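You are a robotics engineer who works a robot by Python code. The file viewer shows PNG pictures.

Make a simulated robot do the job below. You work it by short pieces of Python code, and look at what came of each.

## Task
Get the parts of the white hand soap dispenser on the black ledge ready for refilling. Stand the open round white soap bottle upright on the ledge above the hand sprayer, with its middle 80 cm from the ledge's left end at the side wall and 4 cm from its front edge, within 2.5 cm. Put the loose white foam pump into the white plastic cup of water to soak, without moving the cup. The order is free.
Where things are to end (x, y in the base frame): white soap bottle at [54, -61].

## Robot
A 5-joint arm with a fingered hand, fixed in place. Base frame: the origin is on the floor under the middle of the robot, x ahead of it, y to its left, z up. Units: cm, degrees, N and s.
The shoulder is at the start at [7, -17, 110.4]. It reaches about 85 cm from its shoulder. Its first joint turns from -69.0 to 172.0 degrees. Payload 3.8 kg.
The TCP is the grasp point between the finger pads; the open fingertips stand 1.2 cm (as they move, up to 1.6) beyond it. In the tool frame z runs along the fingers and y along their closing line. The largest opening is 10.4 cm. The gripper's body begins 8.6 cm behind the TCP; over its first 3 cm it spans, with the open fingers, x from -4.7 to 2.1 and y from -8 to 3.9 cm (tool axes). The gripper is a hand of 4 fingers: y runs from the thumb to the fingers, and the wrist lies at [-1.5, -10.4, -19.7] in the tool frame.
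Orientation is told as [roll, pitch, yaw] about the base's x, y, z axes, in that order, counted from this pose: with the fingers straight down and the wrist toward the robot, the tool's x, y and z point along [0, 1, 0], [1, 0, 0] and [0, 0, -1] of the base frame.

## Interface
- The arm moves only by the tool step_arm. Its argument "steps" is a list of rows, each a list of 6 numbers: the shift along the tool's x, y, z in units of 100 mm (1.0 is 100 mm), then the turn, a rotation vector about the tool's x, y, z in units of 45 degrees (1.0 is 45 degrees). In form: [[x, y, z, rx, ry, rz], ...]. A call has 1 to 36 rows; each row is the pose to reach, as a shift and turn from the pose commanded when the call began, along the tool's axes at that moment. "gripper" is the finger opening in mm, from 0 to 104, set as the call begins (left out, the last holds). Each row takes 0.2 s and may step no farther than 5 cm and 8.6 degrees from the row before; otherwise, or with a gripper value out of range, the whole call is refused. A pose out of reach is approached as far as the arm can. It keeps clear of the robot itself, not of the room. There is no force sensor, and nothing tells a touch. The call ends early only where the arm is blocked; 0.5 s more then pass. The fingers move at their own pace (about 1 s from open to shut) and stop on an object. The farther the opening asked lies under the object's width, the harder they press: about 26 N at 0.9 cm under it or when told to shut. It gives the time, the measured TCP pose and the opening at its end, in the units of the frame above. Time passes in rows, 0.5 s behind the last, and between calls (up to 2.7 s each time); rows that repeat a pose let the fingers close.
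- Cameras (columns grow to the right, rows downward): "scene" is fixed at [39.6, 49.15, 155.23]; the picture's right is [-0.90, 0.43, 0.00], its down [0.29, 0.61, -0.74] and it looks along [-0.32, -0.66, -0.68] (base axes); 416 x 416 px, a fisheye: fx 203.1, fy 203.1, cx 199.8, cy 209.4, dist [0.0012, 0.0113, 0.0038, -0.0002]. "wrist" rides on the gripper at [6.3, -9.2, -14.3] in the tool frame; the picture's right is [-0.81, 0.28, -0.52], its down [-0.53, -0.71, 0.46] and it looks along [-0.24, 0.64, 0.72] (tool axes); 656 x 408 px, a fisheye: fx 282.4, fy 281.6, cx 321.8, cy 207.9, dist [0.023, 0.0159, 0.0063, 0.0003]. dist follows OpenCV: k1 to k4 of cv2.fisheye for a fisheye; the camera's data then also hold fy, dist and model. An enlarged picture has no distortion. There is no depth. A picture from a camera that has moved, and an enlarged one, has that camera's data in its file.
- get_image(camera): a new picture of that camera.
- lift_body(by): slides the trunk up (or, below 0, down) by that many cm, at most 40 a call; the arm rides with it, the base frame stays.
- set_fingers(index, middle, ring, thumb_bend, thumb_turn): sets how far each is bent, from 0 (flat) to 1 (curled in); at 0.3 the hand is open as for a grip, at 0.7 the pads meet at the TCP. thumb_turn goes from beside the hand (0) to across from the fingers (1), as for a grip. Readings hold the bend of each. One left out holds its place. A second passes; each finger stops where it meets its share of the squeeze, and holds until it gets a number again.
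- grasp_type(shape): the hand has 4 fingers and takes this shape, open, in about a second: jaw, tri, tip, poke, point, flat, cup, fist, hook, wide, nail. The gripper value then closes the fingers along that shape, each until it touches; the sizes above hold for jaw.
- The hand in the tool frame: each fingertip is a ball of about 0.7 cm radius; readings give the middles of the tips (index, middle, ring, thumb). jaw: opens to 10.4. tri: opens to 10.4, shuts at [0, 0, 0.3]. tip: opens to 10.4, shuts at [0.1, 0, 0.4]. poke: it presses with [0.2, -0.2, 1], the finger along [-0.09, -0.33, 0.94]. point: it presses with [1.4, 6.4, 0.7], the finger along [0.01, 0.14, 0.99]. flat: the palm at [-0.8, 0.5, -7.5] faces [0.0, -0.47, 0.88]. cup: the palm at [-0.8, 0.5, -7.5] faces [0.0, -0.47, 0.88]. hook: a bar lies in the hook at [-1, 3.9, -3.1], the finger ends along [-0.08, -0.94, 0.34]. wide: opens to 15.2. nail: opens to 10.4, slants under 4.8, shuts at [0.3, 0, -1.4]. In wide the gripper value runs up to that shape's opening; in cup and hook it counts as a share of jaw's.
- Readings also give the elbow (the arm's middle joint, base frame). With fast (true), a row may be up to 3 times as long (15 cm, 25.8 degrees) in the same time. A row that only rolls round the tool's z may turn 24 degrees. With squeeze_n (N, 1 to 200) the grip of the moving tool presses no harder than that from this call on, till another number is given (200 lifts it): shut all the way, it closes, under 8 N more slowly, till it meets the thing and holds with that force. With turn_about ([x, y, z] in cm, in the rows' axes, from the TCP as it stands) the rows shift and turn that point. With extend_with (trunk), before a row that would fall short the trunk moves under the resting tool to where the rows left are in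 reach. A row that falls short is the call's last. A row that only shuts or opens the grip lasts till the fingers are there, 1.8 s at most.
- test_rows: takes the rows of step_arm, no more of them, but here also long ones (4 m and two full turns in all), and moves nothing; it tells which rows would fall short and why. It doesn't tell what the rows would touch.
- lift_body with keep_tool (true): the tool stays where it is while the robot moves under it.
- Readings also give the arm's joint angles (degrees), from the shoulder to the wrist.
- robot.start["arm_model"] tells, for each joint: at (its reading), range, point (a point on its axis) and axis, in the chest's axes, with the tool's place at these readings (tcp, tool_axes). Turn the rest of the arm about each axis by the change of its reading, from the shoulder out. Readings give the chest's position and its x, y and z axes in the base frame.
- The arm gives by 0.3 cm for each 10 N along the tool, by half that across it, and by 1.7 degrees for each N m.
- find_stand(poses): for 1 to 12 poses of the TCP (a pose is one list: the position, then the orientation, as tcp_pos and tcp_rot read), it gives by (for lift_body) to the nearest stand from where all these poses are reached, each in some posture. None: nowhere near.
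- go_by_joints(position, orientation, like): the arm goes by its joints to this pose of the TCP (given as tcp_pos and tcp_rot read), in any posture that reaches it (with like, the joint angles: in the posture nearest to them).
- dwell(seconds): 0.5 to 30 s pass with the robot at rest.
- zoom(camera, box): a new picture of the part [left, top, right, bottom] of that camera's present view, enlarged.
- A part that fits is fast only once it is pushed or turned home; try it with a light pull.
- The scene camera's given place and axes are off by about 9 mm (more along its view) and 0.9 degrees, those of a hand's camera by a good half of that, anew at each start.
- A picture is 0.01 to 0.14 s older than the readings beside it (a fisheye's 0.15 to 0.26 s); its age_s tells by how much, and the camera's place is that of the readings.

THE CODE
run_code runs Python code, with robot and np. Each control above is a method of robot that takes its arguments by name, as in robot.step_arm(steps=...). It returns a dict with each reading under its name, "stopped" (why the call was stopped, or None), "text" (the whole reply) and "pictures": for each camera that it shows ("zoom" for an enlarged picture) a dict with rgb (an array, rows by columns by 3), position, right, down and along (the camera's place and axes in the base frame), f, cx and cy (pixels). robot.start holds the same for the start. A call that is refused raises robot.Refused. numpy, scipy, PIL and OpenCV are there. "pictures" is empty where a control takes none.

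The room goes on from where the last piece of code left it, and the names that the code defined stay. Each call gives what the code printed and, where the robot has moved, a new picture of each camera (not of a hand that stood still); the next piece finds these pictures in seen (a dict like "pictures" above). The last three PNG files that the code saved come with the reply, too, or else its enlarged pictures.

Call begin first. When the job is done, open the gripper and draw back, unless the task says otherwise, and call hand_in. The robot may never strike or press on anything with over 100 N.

Request:
begin()

```text
The code runs in /workdir/runs/start0.
t: 0.0
tcp_pos: [61.17, -32.92, 131.9]
tcp_rot: [0.0, 0.0, 0.0]
opening: 10.39
shape: jaw
bend: [0.3, 0.3, 0.3, 0.3, 0.97]
fingertips: [[0.61, 5.84, 0.28], [-1.12, 5.95, 0.42], [-2.85, 5.92, -0.05], [-0.01, -5.82, 0.19]]
joint angles: [127.0, 16.3, 0.0, 13.3, 0.0, -103.3, -16.3]
elbow: [31.27, -26.6, 132.3]
trunk travel left (down, up): [-55.7, 38.3]
chest position: [-0.11, 0.01, 110.36]
chest axes: [[1.0, 0.0, -0.0001], [0.0, 1.0, 0.0002], [0.0001, -0.0002, 1.0]]
at 0 s; pictures: scene, wrist
```

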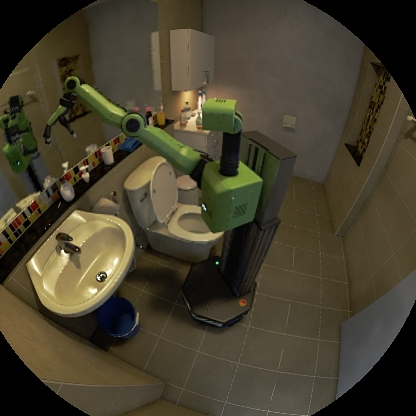

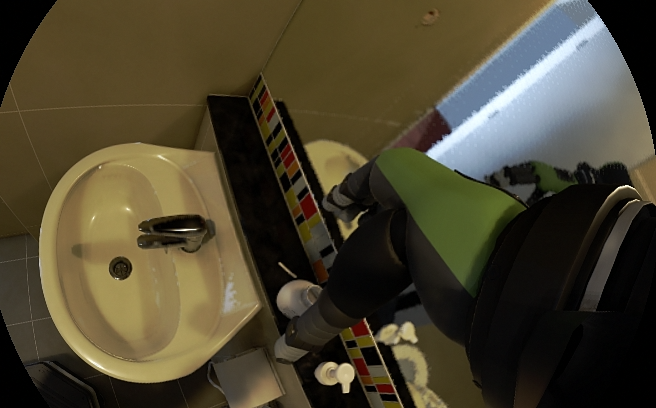

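```python
import json
from PIL import Image
s=robot.start
for k,v in s.items():
    if k!='pictures': print(k,v)
for c,p in s['pictures'].items():
    print(c,{k:v for k,v in p.items() if k!='rgb'})
r=robot.zoom(camera='scene',box=[30,110,170,250])
r1=robot.zoom(camera='scene',box=[50,140,120,210])
r2=robot.zoom(camera='wrist',box=[240,248,420,408])
for q in (r,r1,r2): print({k:(v if k!='rgb' else v.shape) for k,v in q['pictures']['zoom'].items()})
```

```text
stopped None
text t: 0.0
tcp_pos: [61.17, -32.92, 131.9]
tcp_rot: [0.0, 0.0, 0.0]
opening: 10.39
shape: jaw
bend: [0.3, 0.3, 0.3, 0.3, 0.97]
fingertips: [[0.61, 5.84, 0.28], [-1.12, 5.95, 0.42], [-2.85, 5.92, -0.05], [-0.01, -5.82, 0.19]]
joint angles: [127.0, 16.3, 0.0, 13.3, 0.0, -103.3, -16.3]
elbow: [31.27, -26.6, 132.3]
trunk travel left (down, up): [-55.7, 38.3]
chest position: [-0.11, 0.01, 110.36]
chest axes: [[1.0, 0.0, -0.0001], [0.0, 1.0, 0.0002], [0.0001, -0.0002, 1.0]]
t 0.0
tcp_pos [61.17, -32.92, 131.9]
tcp_rot [0.0, 0.0, 0.0]
opening 10.39
shape jaw
bend [0.3, 0.3, 0.3, 0.3, 0.97]
fingertips [[0.61, 5.84, 0.28], [-1.12, 5.95, 0.42], [-2.85, 5.92, -0.05], [-0.01, -5.82, 0.19]]
joint angles [127.0, 16.3, 0.0, 13.3, 0.0, -103.3, -16.3]
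elbow [31.27, -26.6, 132.3]
trunk travel left (down, up) [-55.7, 38.3]
chest position [-0.11, 0.01, 110.36]
chest axes [[1.0, 0.0, -0.0001], [0.0, 1.0, 0.0002], [0.0001, -0.0002, 1.0]]
arm_model {'at': [126.98, 16.25, 0.0, 13.27, 0.0, -103.25, -16.25], 'range': [[-66.0, 170.0], [-23.0, 147.0], [0.0, 0.0], [2.0, 144.0], [0.0, 0.0], [-115.0, 115.0], [-172.0, 172.0]], 'point': [[6.99, -10.02, 0.01], [6.99, -16.94, 0.01], [14.8, -19.79, 5.89], [31.25, -26.44, 21.99], [39.02, -29.1, 26.84], [50.75, -34.35, 41.21], [54.06, -34.35, 36.82]], 'axis': [[0.0, -1.0, 0.0002], [0.6015, -0.0002, -0.7988], [0.0, 0.0, 0.0], [-0.2236, -0.9601, -0.1682], [0.0, 0.0, 0.0], [-0.2236, -0.9601, -0.1682], [0.6018, -0.0003, -0.7986]], 'slides': [False, False, False, False, False, False, False], 'tcp': [61.19, -32.85, 21.48], 'tool_axes': [[0.0001, 1.0, -0.0002], [1.0, -0.0001, 0.0], [0.0, -0.0002, -1.0]]}
scene {'position': array([ 39.6 ,  49.15, 155.23]), 'right': array([-0.9033,  0.4289,  0.    ]), 'down': array([ 0.2904,  0.6116, -0.7359]), 'along': array([-0.3157, -0.6648, -0.677 ]), 'f': 203.1, 'cx': 199.8, 'cy': 209.4, 'fy': 203.1, 'dist': array([ 0.0012,  0.0113,  0.0038, -0.0002]), 'model': 'fisheye', 'age_s': 0.22}
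wrist {'position': array([ 51.97, -26.61, 146.16]), 'right': array([ 0.2766, -0.8097,  0.5176]), 'down': array([-0.713 , -0.534 , -0.4545]), 'along': array([ 0.6443, -0.2433, -0.725 ]), 'f': 282.4, 'cx': 321.8, 'cy': 207.9, 'fy': 281.6, 'dist': array([0.023 , 0.0159, 0.0063, 0.0003]), 'model': 'fisheye', 'age_s': 0.212}
{'position': array([ 39.6 ,  49.15, 155.23]), 'right': array([-0.9033,  0.4289,  0.    ]), 'down': array([ 0.2904,  0.6116, -0.7359]), 'along': array([-0.3157, -0.6648, -0.677 ]), 'f': 387.7, 'cx': 473.5, 'cy': 294.9, 'age_s': 0.22, 'rgb': (416, 416, 3)}
{'position': array([ 39.6 ,  49.15, 155.23]), 'right': array([-0.9033,  0.4289,  0.    ]), 'down': array([ 0.2904,  0.6116, -0.7359]), 'along': array([-0.3157, -0.6648, -0.677 ]), 'f': 779.6, 'cx': 738.9, 'cy': 377.4, 'age_s': 0.22, 'rgb': (416, 416, 3)}
{'position': array([ 51.97, -26.61, 146.16]), 'right': array([ 0.2766, -0.8097,  0.5176]), 'down': array([-0.713 , -0.534 , -0.4545]), 'along': array([ 0.6443, -0.2433, -0.725 ]), 'f': 837.2, 'cx': 295.7, 'cy': -100.2, 'age_s': 0.212, 'rgb': (656, 656, 3)}
at 0 s; pictures: 002_zoom.png, 003_zoom.png, 004_zoom.png
```

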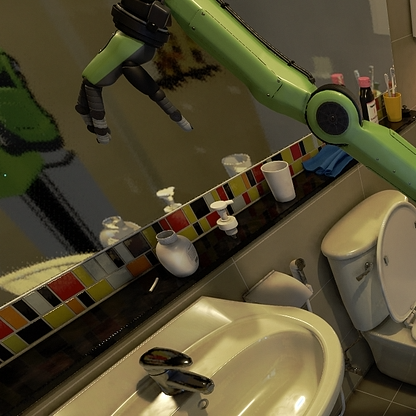

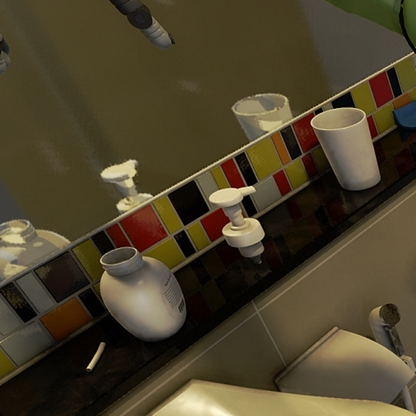

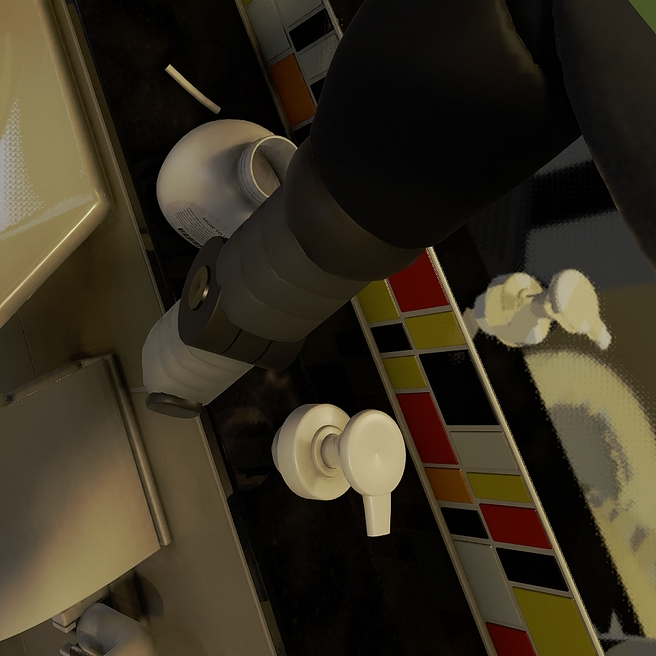

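```python
import cv2
from scipy.spatial.transform import Rotation as Rot
from scipy.optimize import least_squares
np.set_printoptions(precision=2,suppress=True,linewidth=160)
def ray(p,u,v):
    x=(u-p['cx'])/p['f']; y=(v-p['cy'])/p.get('fy',p['f'])
    if p.get('model')=='fisheye':
        td=np.hypot(x,y); k=p['dist']; t=td
        for _ in range(30):
            t=td/(1+k[0]*t**2+k[1]*t**4+k[2]*t**6+k[3]*t**8)
        d=np.array([np.sin(t)*x/max(td,1e-9),np.sin(t)*y/max(td,1e-9),np.cos(t)])
    else:
        d=np.array([x,y,1.]); d/=np.linalg.norm(d)
    w=d[0]*np.array(p['right'])+d[1]*np.array(p['down'])+d[2]*np.array(p['along'])
    return np.array(p['position'],float),w/np.linalg.norm(w)
def proj(p,X):
    d=np.array(X,float)-p['position']
    x,y,z=d@p['right'],d@p['down'],d@p['along']
    if p.get('model')=='fisheye':
        r=np.hypot(x,y); t=np.arctan2(r,z); k=p['dist']
        td=t*(1+k[0]*t**2+k[1]*t**4+k[2]*t**6+k[3]*t**8)
        return np.array([p['cx']+p['f']*td*x/max(r,1e-9),p['cy']+p['fy']*td*y/max(r,1e-9)])
    return np.array([p['cx']+p['f']*x/z,p['cy']+p['f']*y/z])
def tri(*obs):
    A=np.zeros((3,3));b=np.zeros(3);rs=[]
    for p,u,v in obs:
        o,d=ray(p,u,v);M=np.eye(3)-np.outer(d,d);A+=M;b+=M@o;rs.append((o,d))
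    X=np.linalg.solve(A,b)
    return X,[round(float(np.linalg.norm(np.cross(X-o,d))),2) for o,d in rs]
def onz(p,u,v,z):
    o,d=ray(p,u,v);return o+d*(z-o[2])/d[2]
S1=r['pictures']['zoom'];S2=r1['pictures']['zoom'];W0=r2['pictures']['zoom']
print('pump top',tri((S2,224,194),(W0,377,452)))
print('nozzle',tri((S2,254,188),(W0,378,533)))
print('bottle mouth',tri((S2,119,257),(W0,277,168)))
print('tube',tri((S2,103,344),(W0,219,111)),tri((S2,88,369),(W0,168,67)))
```

```text
pump top (array([ 59.64, -52.93, 108.13]), [0.17, 0.17])
nozzle (array([ 56.7 , -54.23, 107.53]), [0.29, 0.29])
bottle mouth (array([ 69.88, -43.94, 107.57]), [0.01, 0.01])
tube (array([ 75.81, -43.1 ,  98.02]), [0.01, 0.01]) (array([ 76.74, -38.78,  98.06]), [0.05, 0.05])
at 0 s; pictures: none, as the robot has not moved
```

```python
am=s['arm_model']
AT=np.array(am['at']);PT=np.array(am['point']);AX=np.array(am['axis']);RG=np.array(am['range'])
R0=np.array([[0,1,0],[1,0,0],[0,0,-1.]]).T
IDX=[0,1,3,5,6]
def fk(q,cz=110.36,full=False):
    R=np.eye(3);t=np.zeros(3);pts=[]
    for i in range(7):
        pts.append(R@PT[i]+t)
        if i in IDX:
            Ri=Rot.from_rotvec(AX[i]/np.linalg.norm(AX[i])*np.radians(q[i]-AT[i])).as_matrix()
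            t=R@(PT[i]-Ri@PT[i])+t;R=R@Ri
    c=np.array([-0.11,0.01,cz])
    P=R@np.array(am['tcp'])+t+c;RR=R@np.array(am['tool_axes']).T
    if full: return P,RR,np.array(pts)+c
    return P,RR
def rpy2R(r): return Rot.from_euler('xyz',r,degrees=True).as_matrix()@R0
def R2rpy(R): return Rot.from_matrix(R@R0.T).as_euler('xyz',degrees=True)
def q7(x):
    q=np.zeros(7);q[IDX]=x[:5];return q
def ik(P,R,x0):
    def f(x):
        p,r=fk(q7(x),x[5]);return np.r_[p-P,30*Rot.from_matrix(r@R.T).as_rotvec()]
    lo=np.r_[RG[IDX,0],54.7];hi=np.r_[RG[IDX,1],148.6]
    o=least_squares(f,np.clip(x0,lo+1e-3,hi-1e-3),bounds=(lo,hi));return o.x,np.linalg.norm(o.fun)
print(fk(AT,full=True))
Z=97.6
print('cup base',onz(S2,360,180,Z),'bottle base',onz(S2,158,322,Z),'pump base',onz(S2,257,262,Z))
print('front edge',onz(S2,100,410,Z),onz(S2,253,300,Z),onz(S2,414,180,Z))
print('back edge',onz(S2,2,383,Z),onz(S2,185,262,Z),onz(S2,310,182,Z))
W=s['pictures']['wrist']
print('corner',onz(W,207,96,Z),onz(W,249,97,Z),'front',onz(W0,150,280,Z),onz(W0,275,650,Z),'back',onz(W0,355,300,Z),onz(W0,488,650,Z))
a=robot.zoom(camera='scene',box=[85,125,145,185])
b=robot.zoom(camera='wrist',box=[170,50,330,210])
c=robot.zoom(camera='scene',box=[90,80,230,220])
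S3=a['pictures']['zoom'];W1=b['pictures']['zoom'];S4=c['pictures']['zoom']
```

```text
(array([ 61.08, -32.84, 131.84]), array([[ 0.,  1.,  0.],
       [ 1., -0., -0.],
       [-0.,  0., -1.]]), array([[  6.88, -10.01, 110.37],
       [  6.88, -16.93, 110.37],
       [ 14.69, -19.78, 116.25],
       [ 31.14, -26.43, 132.35],
       [ 38.91, -29.09, 137.2 ],
       [ 50.64, -34.34, 151.57],
       [ 53.95, -34.34, 147.18]]))
cup base [ 45.45 -71.6   97.6 ] bottle base [ 70.66 -45.67  97.6 ] pump base [ 59.86 -54.37  97.6 ]
front edge [ 75.16 -31.52  97.6 ] [ 60.45 -45.59  97.6 ] [ 38.1  -68.12  97.6 ]
back edge [ 85.23 -40.88  97.6 ] [ 68.32 -58.39  97.6 ] [ 52.29 -74.18  97.6 ]
corner [105.4   -3.67  97.6 ] [114.4  -11.77  97.6 ] front [ 64.92 -43.01  97.6 ] [ 51.91 -56.37  97.6 ] back [ 69.29 -56.42  97.6 ] [ 55.27 -70.11  97.6 ]
at 0 s; pictures: 005_zoom.png, 006_zoom.png, 007_zoom.png
```

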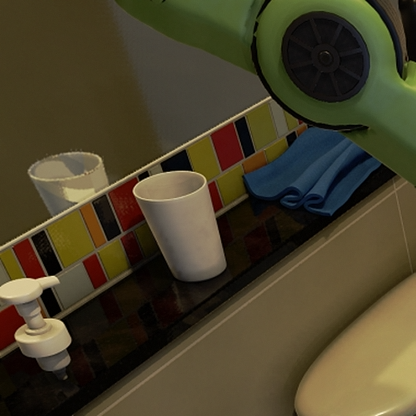

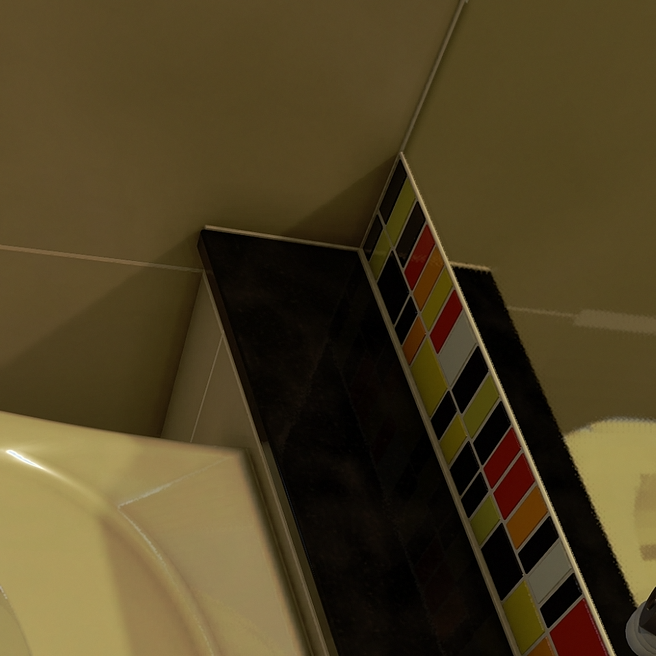

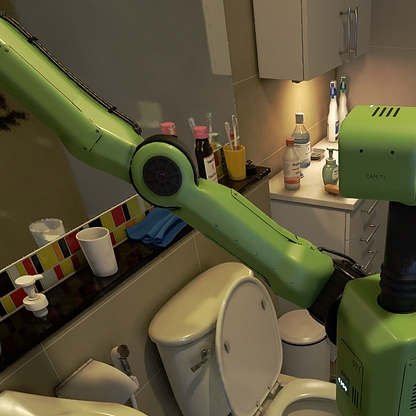

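```python
SV=np.array([-1,-1,0])/np.sqrt(2);NV=np.array([1,-1,0])/np.sqrt(2);ZV=np.array([0,0,1.])
def L(X): X=np.array(X);return np.array([X@SV,X@NV,X[2]])
def B(s_,n_,z_): return s_*SV+n_*NV+z_*ZV
rng=np.random.default_rng(0)
def iks(P,R,n=14):
    out=[]
    for i in range(n):
        x0=np.r_[rng.uniform(RG[IDX,0],RG[IDX,1]),rng.uniform(70,145)]
        x,e=ik(P,R,x0)
        if e<0.05 and not any(np.abs(x-o).max()<1 for o in out): out.append(x)
    return out
pts={'bottle':[70,-44.5,106],'pump':[59.7,-53.3,107],'goal':[54,-61,106],'cup':[45.5,-71.6,109]}
for yaw in (45,20,0,-20,-45,-70,-90,-135):
    print('yaw',yaw)
    for k,P in pts.items():
        print('  ',k,[o.round(0).tolist() for o in iks(np.array(P),rpy2R([0,0,yaw]),8)])
```

```text
yaw 45
   bottle []
   pump []
   goal []
   cup []
yaw 20
   bottle []
   pump []
   goal []
   cup []
yaw 0
   bottle []
   pump [[-53.0, 131.0, 61.0, 29.0, 131.0, 128.0]]
   goal [[-53.0, 122.0, 53.0, 37.0, 122.0, 128.0], [-53.0, 133.0, 9.0, 81.0, 133.0, 104.0]]
   cup []
yaw -20
   bottle [[98.0, 25.0, 26.0, -87.0, -6.0, 105.0]]
   pump [[108.0, 35.0, 30.0, -99.0, -17.0, 98.0]]
   goal [[112.0, 43.0, 23.0, -96.0, -26.0, 98.0], [-63.0, 124.0, 61.0, 15.0, 141.0, 136.0]]
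   cup [[118.0, 57.0, 7.0, -83.0, -40.0, 110.0], [-59.0, 112.0, 44.0, 33.0, 128.0, 136.0]]
yaw -45
   bottle []
   pump [[79.0, 37.0, 61.0, -106.0, 11.0, 108.0]]
   goal [[89.0, 44.0, 52.0, -104.0, 1.0, 103.0]]
   cup [[99.0, 55.0, 36.0, -95.0, -13.0, 107.0]]
yaw -70
   bottle []
   pump []
   goal [[63.0, 46.0, 66.0, -105.0, 32.0, 116.0]]
   cup [[78.0, 57.0, 51.0, -99.0, 17.0, 112.0]]
yaw -90
   bottle []
   pump []
   goal []
   cup [[61.0, 57.0, 54.0, -99.0, 43.0, 122.0]]
yaw -135
   bottle []
   pump []
   goal []
   cup []
at 0 s; pictures: none, as the robot has not moved
```

```python
ST={'r':s}
def cur():
    r=ST['r'];return np.array(r['tcp_pos'],float),rpy2R(r['tcp_rot'])
def curx():
    r=ST['r'];return np.r_[np.array(r['joint angles'])[IDX],r['chest position'][2]]
def upd(r,show=True):
    ST['r']=r
    if show: print('t',r['t'],'stop',r['stopped'],'tcp',r['tcp_pos'],'L',L(r['tcp_pos']),'rot',r['tcp_rot'],'open',r['opening'],'q',r['joint angles'],'cz',r['chest position'][2])
    return r
def mkrows(way,step=2.5,ang=5.,hold=0):
    P0,Rr=cur();rows=[];Pa,Ra=P0,Rr
    for P,R in way:
        P=np.array(P,float);R=Ra if R is None else R
        rv=Rot.from_matrix(R@Ra.T).as_rotvec()
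        n=max(1,int(np.ceil(max(np.linalg.norm(P-Pa)/step,np.degrees(np.linalg.norm(rv))/ang))))
        for i in range(1,n+1):
            Pi=Pa+(P-Pa)*i/n;Ri=Rot.from_rotvec(rv*i/n).as_matrix()@Ra
            rows.append(np.r_[Rr.T@(Pi-P0)/10,np.degrees(Rot.from_matrix(Rr.T@Ri).as_rotvec())/45].tolist())
        Pa,Ra=P,R
    return rows+[rows[-1]]*hold
def test(way,**k):
    t=robot.test_rows(steps=mkrows(way,**k));print(t['text']);return t
def move(way,step=2.5,ang=5.,hold=1,**k):
    r=robot.step_arm(steps=mkrows(way,step,ang,hold),**k);upd(r)
    P,R=cur();Pt=np.array(way[-1][0]);Rt=way[-1][1]
    print('   err',(P-Pt),'' if Rt is None else round(np.degrees(Rot.from_matrix(R@Rt.T).magnitude()),2))
    if r['stopped'] or np.linalg.norm(P-Pt)>0.6: print(r['text'])
    return r
def pathik(way,x0=None,P0=None,Rr=None,n=6):
    if P0 is None: P0,Rr=cur()
    x=curx() if x0 is None else x0
    Pa,Ra=P0,Rr
    for P,R in way:
        P=np.array(P,float);R=Ra if R is None else R
        rv=Rot.from_matrix(R@Ra.T).as_rotvec()
        for i in range(1,n+1):
            x,e=ik(Pa+(P-Pa)*i/n,Rot.from_rotvec(rv*i/n).as_matrix()@Ra,x);print('   ',x.round(1),round(e,2))
        Pa,Ra=P,R
    return x
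way=[(B(3,68,124),rpy2R([0,0,-25]))]
print(way[0][0]);pathik(way);test(way)
print(robot.find_stand(poses=[list(way[0][0])+[0,0,-25]])['text'])
```

```text
[ 45.96 -50.2  124.  ]
    [ 119.7   19.2   31.8 -114.2  -15.7  109. ] 0.0
    [ 120.9   22.6   32.5 -115.   -15.9  107.2] 1.49
    [ 121.6   26.2   33.  -115.   -16.2  105.8] 3.07
    [ 121.1   30.    34.7 -115.   -16.7  105.1] 4.5
    [ 119.3   34.1   37.7 -115.   -17.3  105. ] 5.71
    [ 116.5   38.4   41.5 -115.   -17.9  105.4] 6.58
would fall short: row 1, 2, 3, 4, 5, 6, 7, 8, 9, 10 (row 1: the arm is stretched; short by 2.0 cm and 2.0 degrees; no clear posture reaches the last pose from here; with extend_with the robot looks for a place from which the rows are in reach)
fingertips at the last pose, as now bent (base frame): [[51.5, -52.1, 123.7], [50.9, -53.6, 123.6], [50.2, -55.2, 124.0], [40.6, -47.7, 123.8]]
by: None
at 0 s; pictures: scene, wrist
```

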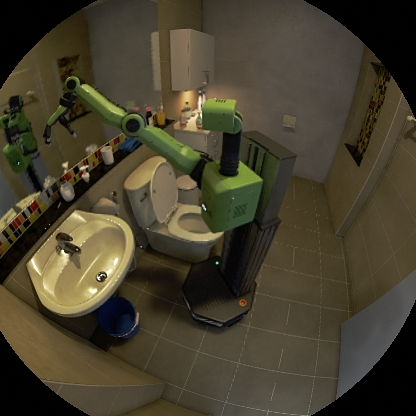

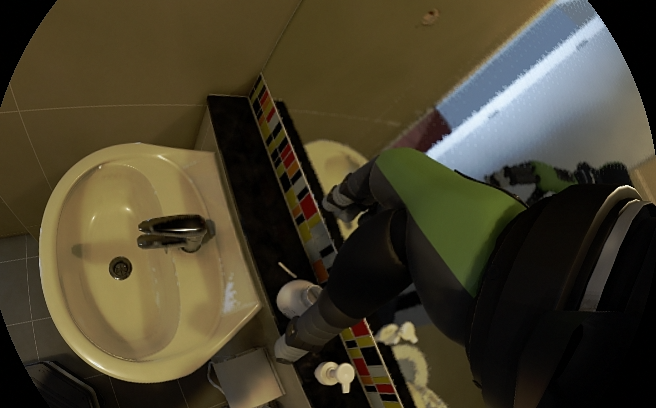

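```python
def GR(az,th):
    # az: azimuth (deg, base) of tool y (thumb->fingers); th: tilt about y (th>0: tool x gets an upward part)
    y=np.array([np.cos(np.radians(az)),np.sin(np.radians(az)),0]);h=np.cross(y,-ZV)  # x at th=0
    t=np.radians(th);z=-ZV*np.cos(t)+h*np.sin(t);x=np.cross(y,z)
    return np.array([x,y,z]).T
print(GR(0,0),GR(-135,90))
seeds=[np.array(v,float) for v in ([100,35,40,-95,0,105],[40,45,70,-50,60,120],[10,60,70,0,90,120],[60,30,60,-40,-60,115],[-40,110,50,30,120,125],[30,30,70,30,-90,110])]
def iks2(P,R):
    out=[]
    for x0 in seeds:
        x,e=ik(P,R,x0)
        if e<0.05 and not any(np.abs(x-o).max()<1 for o in out): out.append(x)
    return out
import time;t0=time.time()
for th in (0,30,60,85):
  for az in (-50,-70,-90,-110,-135):
    print('th',th,'az',az,'z',GR(az,th)[:,2])
    for k,P in pts.items():
        o=iks2(np.array(P),GR(az,th))
        if o: print('     ',k,[x.round(0).astype(int).tolist() for x in o])
print(time.time()-t0)
```

```text
[[-0.  1.  0.]
 [ 1.  0.  0.]
 [ 0.  0. -1.]] [[ 0.   -0.71  0.71]
 [-0.   -0.71 -0.71]
 [ 1.    0.   -0.  ]]
th 0 az -50 z [ 0.  0. -1.]
      pump [[73, 37, 65, -106, 17, 112]]
      goal [[85, 45, 56, -105, 6, 105]]
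      cup [[95, 56, 40, -96, -7, 107]]
th 0 az -70 z [ 0.  0. -1.]
      goal [[63, 46, 66, -105, 32, 116]]
      cup [[78, 57, 51, -99, 17, 112]]
th 0 az -90 z [ 0.  0. -1.]
      cup [[61, 57, 54, -99, 43, 122]]
th 0 az -110 z [ 0. -0. -1.]
th 0 az -135 z [ 0. -0. -1.]
th 30 az -50 z [ 0.38  0.32 -0.87]
      bottle [[110, 26, 24, -86, 32, 93]]
      pump [[118, 36, 26, -95, 21, 89]]
      goal [[123, 45, 19, -92, 12, 91], [-50, 112, 69, 8, 168, 133]]
      cup [[128, 60, 5, -81, -4, 104], [-47, 102, 48, 30, 158, 134]]
th 30 az -70 z [ 0.47  0.17 -0.87]
      bottle [[66, 28, 70, -94, 59, 113], [39, 25, 61, -60, 71, 141]]
      pump [[92, 37, 62, -107, 42, 96]]
      goal [[101, 45, 51, -104, 33, 92]]
      cup [[111, 56, 35, -94, 19, 98]]
th 30 az -90 z [ 0.5   0.   -0.87]
      pump [[59, 41, 84, -107, 71, 112], [25, 37, 77, -73, 93, 142]]
      goal [[77, 48, 73, -109, 57, 101]]
      cup [[91, 58, 56, -100, 42, 100]]
th 30 az -110 z [ 0.47 -0.17 -0.87]
      goal [[46, 49, 83, -106, 91, 118], [26, 45, 78, -86, 106, 136]]
      cup [[70, 60, 68, -104, 69, 107]]
th 30 az -135 z [ 0.35 -0.35 -0.87]
      cup [[37, 57, 69, -101, 111, 129], [30, 53, 64, -91, 118, 138]]
th 60 az -50 z [ 0.66  0.56 -0.5 ]
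      pump [[-25, 138, 32, 57, -151, 82]]
      goal [[-24, 93, 67, 22, 165, 123], [-24, 129, 25, 64, -160, 85]]
      cup [[-24, 95, 37, 52, 166, 120]]
th 60 az -70 z [ 0.81  0.3  -0.5 ]
      bottle [[107, 25, 44, -83, 63, 80], [-51, 141, 87, -29, -135, 120]]
      pump [[123, 33, 34, -87, 52, 75], [-32, 108, 95, -25, -171, 123]]
      goal [[132, 41, 23, -83, 42, 75], [-23, 85, 83, -12, 164, 130]]
      cup [[141, 55, 11, -78, 27, 86], [-20, 75, 55, 16, 153, 139]]
th 60 az -90 z [ 0.87  0.   -0.5 ]
      pump [[83, 39, 82, -100, 75, 89], [10, 49, 95, -58, 125, 132]]
      goal [[100, 44, 66, -97, 64, 81], [-5, 61, 87, -40, 142, 136], [-41, 104, 95, -43, -162, 129]]
      cup [[115, 53, 47, -88, 49, 84]]
th 60 az -110 z [ 0.81 -0.3  -0.5 ]
      goal [[59, 54, 94, -100, 98, 98], [10, 59, 98, -77, 138, 125]]
      cup [[85, 59, 73, -94, 75, 90], [-19, 74, 83, -50, 169, 138]]
th 60 az -135 z [ 0.61 -0.61 -0.5 ]
      cup [[36, 68, 89, -100, 126, 110], [10, 66, 88, -88, 150, 127]]
th 85 az -50 z [ 0.76  0.64 -0.09]
      goal [[-5, 76, 61, 32, 163, 120], [-3, 113, 54, 39, -161, 87]]
th 85 az -70 z [ 0.94  0.34 -0.09]
      bottle [[130, 23, 9, -51, 72, 66], [22, 35, 78, -19, 119, 128], [-26, 140, 87, -24, -128, 93]]
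      goal [[15, 43, 29, 36, 128, 145], [-25, 139, 12, 52, -130, 66]]
      cup [[7, 58, 26, 44, 145, 139], [-16, 124, 14, 55, -146, 78]]
th 85 az -90 z [ 1.    0.   -0.09]
      pump [[92, 37, 78, -83, 86, 76], [15, 65, 107, -58, 148, 111], [-25, 115, 107, -58, -149, 110]]
      goal [[112, 40, 57, -78, 73, 68]]
      cup [[132, 48, 32, -68, 57, 71]]
th 85 az -110 z [ 0.94 -0.34 -0.09]
      goal [[46, 62, 102, -83, 125, 94], [23, 72, 106, -78, 148, 102]]
      cup [[92, 57, 72, -77, 85, 79]]
th 85 az -135 z [ 0.7  -0.7  -0.09]
22.831872940063477
at 0 s; pictures: none, as the robot has not moved
```

```python
def jway(x1,n=10,x0=None):
    x0=curx() if x0 is None else x0
    P0,Rr=cur();Pm,Rm=fk(q7(curx()),curx()[5]);off=P0-Pm
    out=[]
    for i in range(1,n+1):
        x=x0+(np.array(x1,float)-x0)*i/n;P,R=fk(q7(x),x[5]);out.append((P+off,R))
    return out
x=curx();print(x)
for d in ([-10,5,15,5,0,0],[-20,15,25,10,10,0],[-20,15,25,10,10,-2],[-20,15,25,10,10,-5],[-20,15,25,10,10,-10],[0,0,0,0,0,-3],[0,0,0,0,0,-8]):
    w=jway(x+np.array(d));print(d,w[-1][0],R2rpy(w[-1][1]));t=test(w,step=5,ang=8)
print({k:v for k,v in t.items() if k not in('pictures',)})
```

```text
[ 127.     16.3    13.3  -103.3   -16.3   110.36]
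[-10, 5, 15, 5, 0, 0] [ 64.24 -39.89 130.35] [-2.26 -9.12 -7.43]
every row is in reach
fingertips at the last pose, as now bent (base frame): [[70.1, -40.0, 131.0], [70.0, -41.7, 130.9], [69.7, -43.4, 131.4], [58.5, -39.1, 129.2]]
[-20, 15, 25, 10, 10, 0] [ 63.42 -51.17 125.62] [  4.02 -13.07 -27.  ]
every row is in reach
fingertips at the last pose, as now bent (base frame): [[68.8, -53.2, 126.7], [68.2, -54.7, 126.5], [67.3, -56.2, 126.8], [58.4, -48.5, 124.1]]
[-20, 15, 25, 10, 10, -2] [ 63.42 -51.17 123.62] [  4.02 -13.07 -27.  ]
would fall short: row 4, 5, 6, 7, 8, 9, 10 (row 4: the arm is stretched; short by 2.0 cm and 3.0 degrees; no clear posture reaches the last pose from here; it does with the tool turned by [-14.0, -5.0, -3.0] degrees about the base axes; with extend_with the robot looks for a place from which the rows are in reach)
fingertips at the last pose, as now bent (base frame): [[68.8, -53.2, 124.7], [68.2, -54.7, 124.5], [67.3, -56.2, 124.8], [58.4, -48.5, 122.1]]
[-20, 15, 25, 10, 10, -5] [ 63.42 -51.17 120.62] [  4.02 -13.07 -27.  ]
would fall short: row 2, 3, 4, 5, 6, 7, 8, 9, 10 (row 2: the arm is stretched; short by 2.2 cm and 3.0 degrees; the last pose is in reach with the trunk moved by -5.0 cm; with extend_with the robot looks for a place from which the rows are in reach)
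fingertips at the last pose, as now bent (base frame): [[68.8, -53.2, 121.7], [68.2, -54.7, 121.5], [67.3, -56.2, 121.8], [58.4, -48.5, 119.1]]
[-20, 15, 25, 10, 10, -10] [ 63.42 -51.17 115.62] [  4.02 -13.07 -27.  ]
would fall short: row 1, 2, 3, 4, 5, 6, 7, 8, 9, 10 (row 1: the arm is stretched; short by 1.7 cm and 2.0 degrees; the last pose is in reach with the trunk moved by -10.0 cm; with extend_with the robot looks for a place from which the rows are in reach)
fingertips at the last pose, as now bent (base frame): [[68.8, -53.2, 116.7], [68.2, -54.7, 116.5], [67.3, -56.2, 116.8], [58.4, -48.5, 114.1]]
[0, 0, 0, 0, 0, -3] [ 61.17 -32.92 128.9 ] [-0.01 -0.   -0.  ]
would fall short: row 2, 3, 4, 5, 6, 7, 8, 9, 10 (row 2: the arm is stretched; short by 0.4 cm and 0.0 degrees; no clear posture reaches the last pose from here; it does with the tool turned by [-21.0, -21.0, 0.0] degrees about the base axes; with extend_with the robot looks for a place from which the rows are in reach)
fingertips at the last pose, as now bent (base frame): [[67.0, -32.3, 128.6], [67.1, -34.0, 128.5], [67.1, -35.7, 128.9], [55.3, -32.9, 128.7]]
[0, 0, 0, 0, 0, -8] [ 61.17 -32.92 123.9 ] [-0.01 -0.   -0.  ]
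would fall short: row 1, 2, 3, 4, 5, 6, 7, 8, 9, 10 (row 1: the arm is stretched; short by 0.6 cm and 0.0 degrees; no clear posture reaches the last pose from here; with extend_with the robot looks for a place from which the rows are in reach)
fingertips at the last pose, as now bent (base frame): [[67.0, -32.3, 123.6], [67.1, -34.0, 123.5], [67.1, -35.7, 123.9], [55.3, -32.9, 123.7]]
{'stopped': None, 'text': 'would fall short: row 1, 2, 3, 4, 5, 6, 7, 8, 9, 10 (row 1: the arm is stretched; short by 0.6 cm and 0.0 degrees; no clear posture reaches the last pose from here; with extend_with the robot looks for a place from which the rows are in reach)\nfingertips at the last pose, as now bent (base frame): [[67.0, -32.3, 123.6], [67.1, -34.0, 123.5], [67.1, -35.7, 123.9], [55.3, -32.9, 123.7]]', 'would fall short': 'row 1, 2, 3, 4, 5, 6, 7, 8, 9, 10 (row 1: the arm is stretched; short by 0.6 cm and 0.0 degrees; no clear posture reaches the last pose from here; with extend_with the robot looks for a place from which the rows are in reach)', 'fingertips at the last pose, as now bent (base frame)': [[67.0, -32.3, 123.6], [67.1, -34.0, 123.5], [67.1, -35.7, 123.9], [55.3, -32.9, 123.7]]}
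at 0 s; pictures: scene, wrist
```

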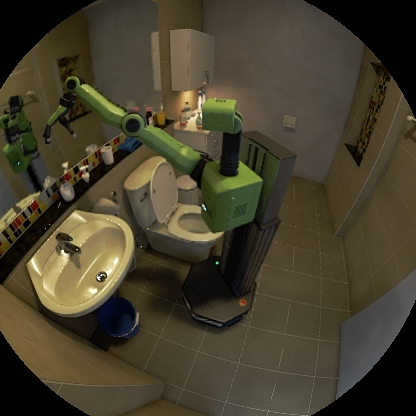

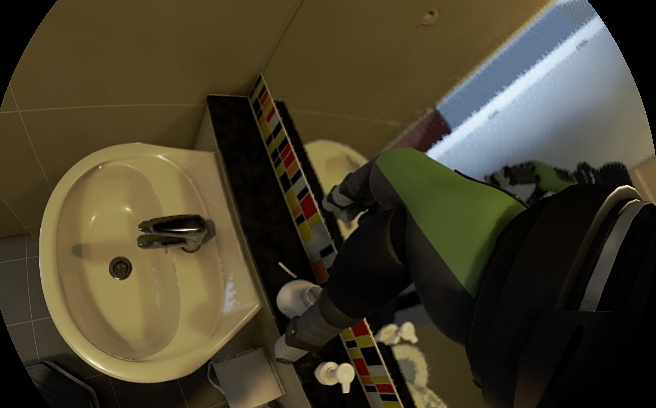

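```python
def ik5(P,up,cz,x0):
    up=np.array(up,float);up/=np.linalg.norm(up)
    def f(x):
        p,r=fk(q7(x),cz);return np.r_[p-P,30*(r@up-ZV)]
    lo=RG[IDX,0];hi=RG[IDX,1]
    o=least_squares(f,np.clip(np.array(x0[:5],float),lo+1e-3,hi-1e-3),bounds=(lo,hi));return np.r_[o.x,cz],np.linalg.norm(o.fun)
def UP(th=0,ph=0):
    # th: tilt about y (x gets up), ph: tilt about x (y gets up = fingers point forward)
    t,p=np.radians(th),np.radians(ph)
    return np.array([np.sin(t)*np.cos(p),np.sin(p),-np.cos(t)*np.cos(p)])
def azy(R): return np.degrees(np.arctan2(R[1,1],R[0,1]))
CAMP=np.array([6.3,-9.2,-14.3]);CAMR=np.array([[-0.81,0.28,-0.52],[-0.53,-0.71,0.46],[-0.24,0.64,0.72]])
def camat(P,R):
    p=dict(W);p['position']=P+R@CAMP;p['right'],p['down'],p['along']=[R@v for v in CAMR];return p
objs={'bottle':[70,-44.5,103],'pump':[59.7,-53.3,103],'cup':[45.5,-71.6,103]}
for sv in (-8,4,14,24):
  for ph in (15,30):
    for cz in (110.36,):
        x,e=ik5(B(sv,73,122),UP(0,ph),cz,[100,35,40,-90,0])
        P,R,J=fk(q7(x),cz,True);c=camat(P,R)
        print(sv,ph,x.round(0),round(e,2),'az',round(azy(R)),'cam',L(c['position']).round(0),{k:proj(c,v).round(0).tolist() for k,v in objs.items()})
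```

```text
-8 15 [  86.   32.   81. -115.    3.  110.] 0.43 az -34 cam [-12.  60. 133.] {'bottle': [195.0, 253.0], 'pump': [274.0, 324.0], 'cup': [401.0, 386.0]}
-8 30 [  75.   35.   98. -109.    9.  110.] 0.0 az -37 cam [-12.  57. 130.] {'bottle': [168.0, 287.0], 'pump': [259.0, 355.0], 'cup': [396.0, 404.0]}
4 15 [  85.   44.   82. -115.    4.  110.] 2.3 az -47 cam [ -3.  63. 133.] {'bottle': [85.0, 217.0], 'pump': [172.0, 282.0], 'cup': [333.0, 339.0]}
4 30 [  72.   48.  101. -113.   14.  110.] 0.0 az -53 cam [ -4.  59. 130.] {'bottle': [53.0, 241.0], 'pump': [152.0, 304.0], 'cup': [317.0, 348.0]}
14 15 [  84.   55.   81. -115.    6.  110.] 2.04 az -58 cam [  5.  64. 133.] {'bottle': [-13.0, 199.0], 'pump': [77.0, 254.0], 'cup': [261.0, 300.0]}
14 30 [  69.   61.  100. -114.   20.  110.] 0.0 az -67 cam [  3.  61. 130.] {'bottle': [-77.0, 231.0], 'pump': [39.0, 285.0], 'cup': [237.0, 316.0]}
24 15 [  83.   65.   80. -115.    8.  110.] 0.15 az -70 cam [ 13.  64. 133.] {'bottle': [-121.0, 201.0], 'pump': [-21.0, 241.0], 'cup': [178.0, 265.0]}
24 30 [  64.   72.   94. -111.   27.  110.] 0.0 az -82 cam [ 10.  65. 130.] {'bottle': [-282.0, 272.0], 'pump': [-113.0, 311.0], 'cup': [140.0, 306.0]}
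at 0 s; pictures: none, as the robot has not moved
```

```python
def jmove(x1,n=None,hold=1,dry=False,**k):
    x0=curx();x1=np.array(x1,float).copy();x1[5]=x0[5]
    if n is None:
        Pa,Ra=fk(q7(x0),x0[5]);Pb,Rb=fk(q7(x1),x1[5])
        n=int(min(34,max(3,np.ceil(max(np.linalg.norm(Pa-Pb)/1.5,np.abs(x1-x0).max()/3.5)))))
    w=jway(x1,n);Ls=np.array([L(p) for p,_ in w]);print('path L min',Ls.min(0),'max',Ls.max(0),'n',n)
    rows=mkrows(w,5,8.5,hold)
    t=robot.test_rows(steps=rows)
    if dry or 'every row' not in t['text']: print(t['text']);return None
    r=robot.step_arm(steps=rows,**k);upd(r)
    if r['stopped']: print(r['text'])
    return r
x,e=ik5(B(2,73,122),UP(0,28),110.36,[80,40,90,-100,0]);print(x,e)
r=jmove(x)
print(fk(q7(curx()),curx()[5])[0])
V=[r['pictures']['wrist']]
```

```text
[  74.33   45.51   99.46 -113.86   12.28  110.36] 2.521071351680398e-07
path L min [-19.26  67.72 122.04] max [  1.93  76.52 131.46] n 25
t 5.5 stop None tcp [50.26, -53.02, 122.15] L [  1.95  73.03 122.15] rot [-0.1, -28.2, -49.6] open 10.39 q [74.2, 45.5, 0.0, 99.6, 0.0, -113.7, 12.3] cz 110.36
[ 50.25 -53.01 122.01]
Traceback (most recent call last):
  File "code9", line 16, in <module>
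    V=[r['pictures']['wrist']]
       ~~~~~~~~~~~~~^^^^^^^^^
KeyError: 'wrist'
at 5 s; pictures: scene, wrist
```

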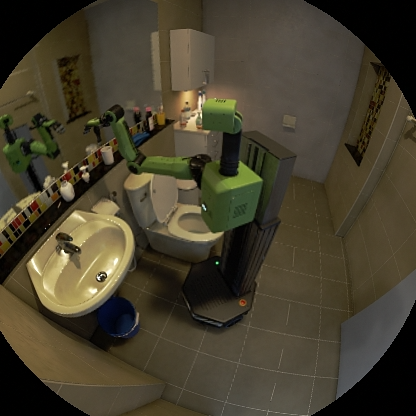

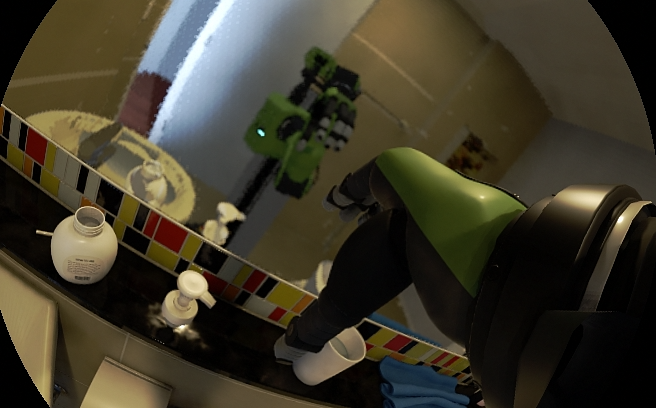

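```python
def virt(p,X,half,size=600,up=ZV):
    o=np.array(p['position']);a=np.array(X,float)-o;D=np.linalg.norm(a);a/=D
    rr=np.cross(a,up);rr/=np.linalg.norm(rr);dd=np.cross(a,rr)
    return dict(position=o,right=rr,down=dd,along=a,f=size/2/half*D,cx=(size-1)/2,cy=(size-1)/2,size=size)
def projN(p,D):
    x,y,z=D@p['right'],D@p['down'],D@p['along']
    if p.get('model')=='fisheye':
        r=np.hypot(x,y); t=np.arctan2(r,z); k=p['dist']
        td=t*(1+k[0]*t**2+k[1]*t**4+k[2]*t**6+k[3]*t**8)
        return p['cx']+p['f']*td*x/np.maximum(r,1e-9),p['cy']+p['fy']*td*y/np.maximum(r,1e-9)
    return p['cx']+p['f']*x/z,p['cy']+p['f']*y/z
def warp(p,v):
    n=v['size'];u_,v_=np.meshgrid(np.arange(n),np.arange(n))
    D=((u_-v['cx'])/v['f'])[...,None]*v['right']+((v_-v['cy'])/v['f'])[...,None]*v['down']+v['along']
    mx,my=projN(p,D);v['rgb']=cv2.remap(p['rgb'],mx.astype('f4'),my.astype('f4'),cv2.INTER_CUBIC);return v
def wcam(): return camat(*cur())
def look(cam,X,half,name=None,size=600,gam=0.75,up=ZV):
    p=W_sc if cam=='scene' else wcam()
    v=virt(p,X,half,size,up);h=size/2/v['f']
    cs=np.array([v['along']+i*h*v['right']+j*h*v['down'] for i in(-1,0,1) for j in(-1,0,1)])
    uu,vv=projN(p,cs);Hh,Ww=p['rgb'].shape[:2]
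    box=[int(max(0,uu.min())),int(max(0,vv.min())),int(min(Ww,uu.max()+1)),int(min(Hh,vv.max()+1))]
    z=robot.zoom(camera=cam,box=box)['pictures']['zoom']
    v=warp(z,virt(z,X,half,size,up));v['src']=z;v['tool']=cur();v['cam']=cam
    v['rgb']=(255*(v['rgb']/255.)**gam).astype('u1')
    if name: Image.fromarray(v['rgb']).save(name+'.png')
    return v
W_sc=s['pictures']['scene']
A_b=look('wrist',objs['bottle'],9,'A_b');A_p=look('wrist',objs['pump'],8,'A_p');A_c=look('wrist',objs['cup'],9,'A_c')
WA=seen['wrist']
```

```text
at 5 s; pictures: A_b.png, A_p.png, A_c.png
```

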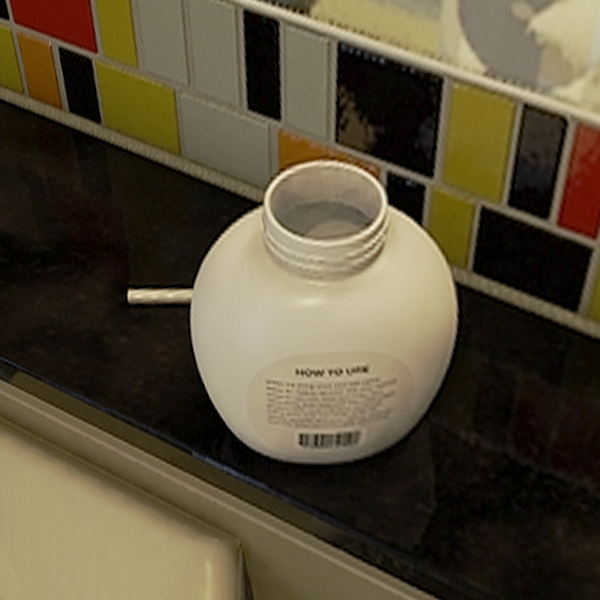

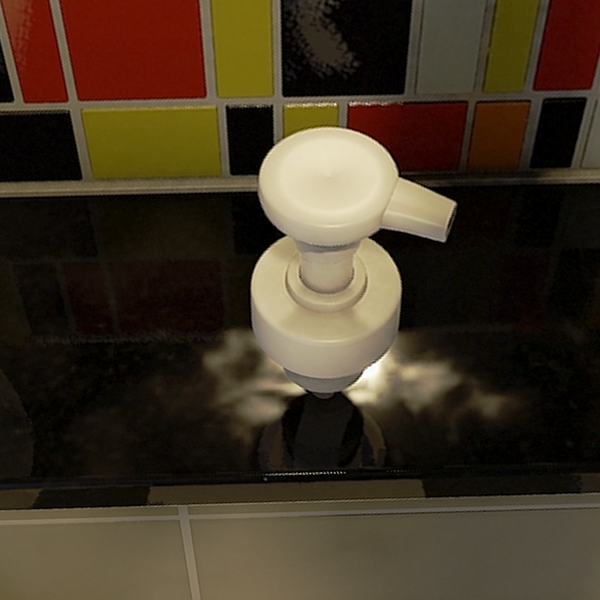

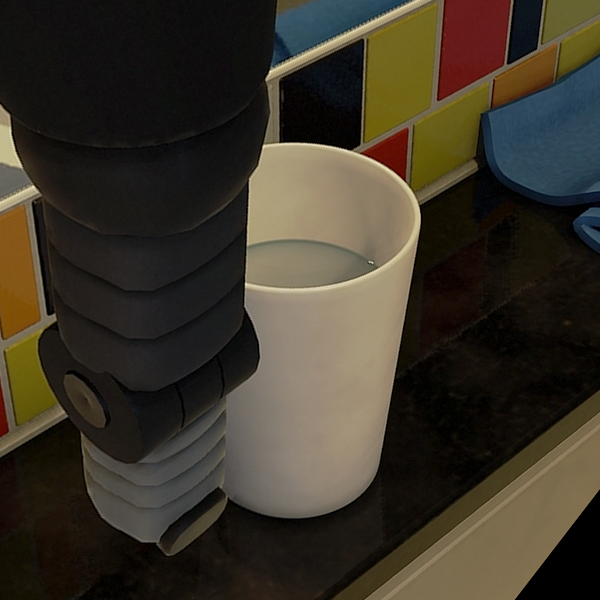

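```python
x,e=ik5(B(17,75,122),UP(0,26),110.36,curx());print(x,e)
r=jmove(x)
B_p=look('wrist',objs['pump'],8,'B_p');B_c=look('wrist',objs['cup'],9,'B_c');B_t=look('wrist',[54,-61,98],14,'B_t')
WB=robot.get_image(camera='wrist')['pictures']['wrist']
```

```text
[  72.81   61.28   90.95 -110.55   16.92  110.36] 2.771206131235724e-07
path L min [  3.25  73.39 122.01] max [ 17.    75.02 122.14] n 11
t 8.2 stop None tcp [41.15, -65.04, 122.04] L [ 16.89  75.09 122.04] rot [-0.2, -26.0, -68.1] open 10.39 q [72.7, 61.3, 0.0, 91.0, 0.0, -110.7, 17.0] cz 110.36
at 8 s; pictures: scene, wrist, B_p.png, B_c.png, B_t.png
```

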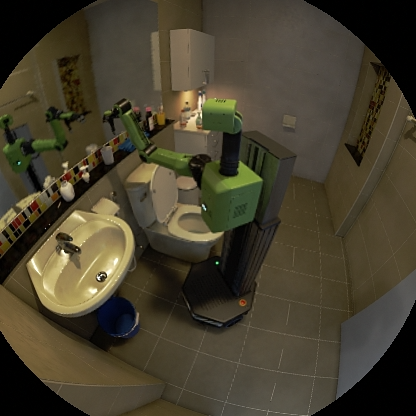

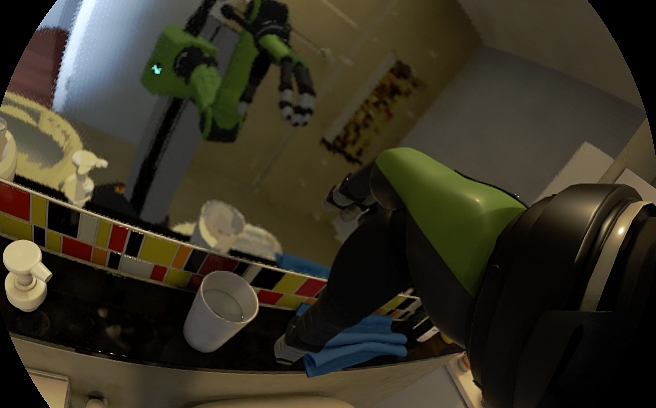

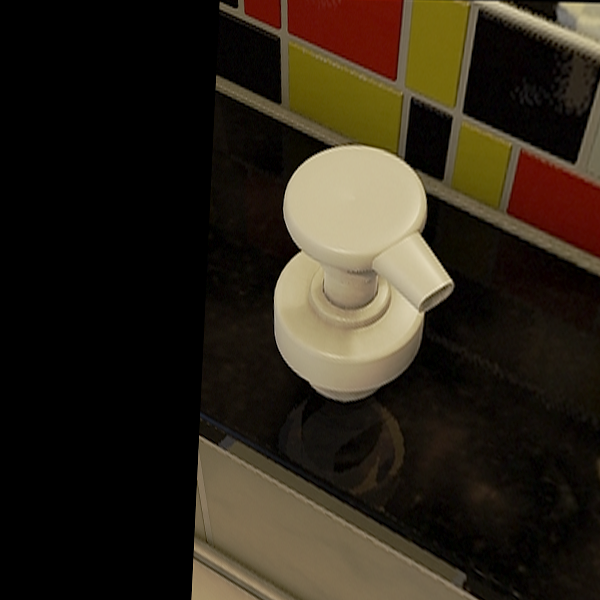

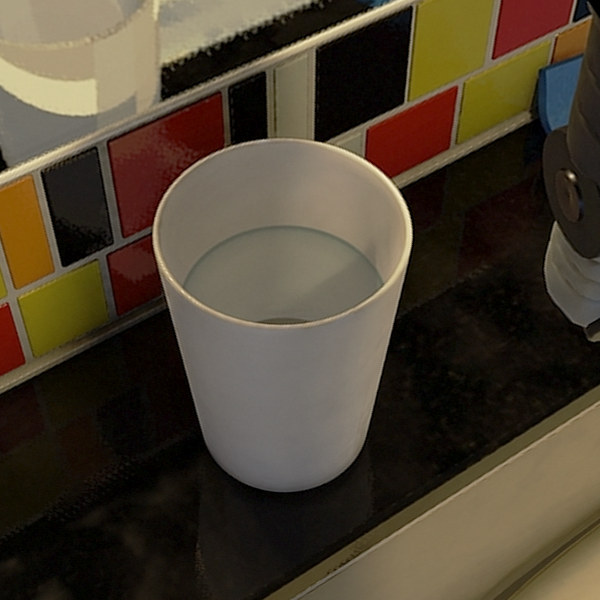

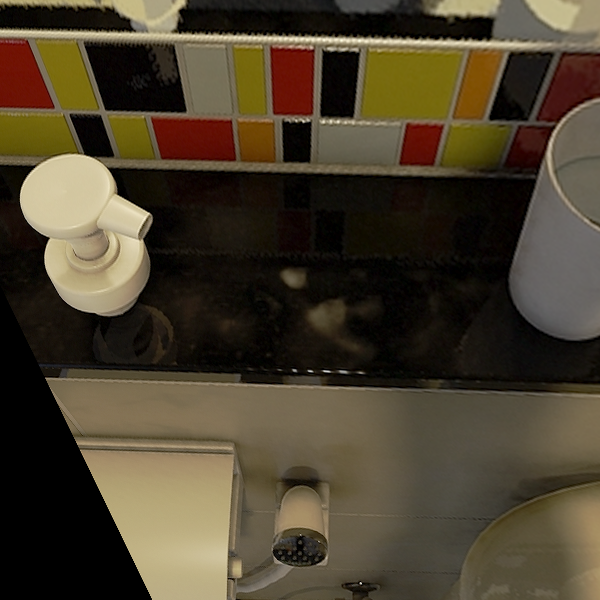

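```python
print('pump top',tri((A_p,329,174),(B_p,353,193)),'nozzle',tri((A_p,452,221),(B_p,437,296)))
x,e=ik5(B(3,68,120),UP(0,38),110.36,curx());print(x,e)
P,R,J=fk(q7(x),x[5],True);print([L(j).round(0) for j in J[[1,3,5]]])
r=jmove(x)
r=upd(robot.lift_body(by=-12))
C_b=look('wrist',objs['bottle'],8,'C_b');C_p=look('wrist',objs['pump'],7,'C_p');C_c=look('wrist',objs['cup'],8,'C_c')
WC=robot.get_image(camera='wrist')['pictures']['wrist']
```

```text
pump top (array([ 60.03, -54.71, 106.62]), [0.07, 0.07]) nozzle (array([ 57.1 , -56.08, 105.92]), [0.06, 0.06])
[  59.98   52.27  119.32 -115.     23.98  110.36] 1.0244544020761803
[array([  7.,  17., 110.]), array([ 12.,  50., 103.]), array([  1.,  48., 129.])]
path L min [  2.74  68.94 120.06] max [ 15.49  74.76 122.09] n 11
t 11.0 stop None tcp [46.62, -50.77, 120.02] L [  2.93  68.87 120.02] rot [0.1, -38.9, -54.4] open 10.39 q [60.3, 52.2, 0.0, 119.2, 0.0, -115.2, 23.9] cz 110.36
t 12.9 stop None tcp [46.81, -50.79, 108.2] L [  2.81  69.01 108.2 ] rot [0.2, -38.9, -54.4] open 10.39 q [60.3, 52.1, 0.0, 119.1, 0.0, -115.2, 23.9] cz 98.68
at 13 s; pictures: scene, wrist, C_b.png, C_p.png, C_c.png
```

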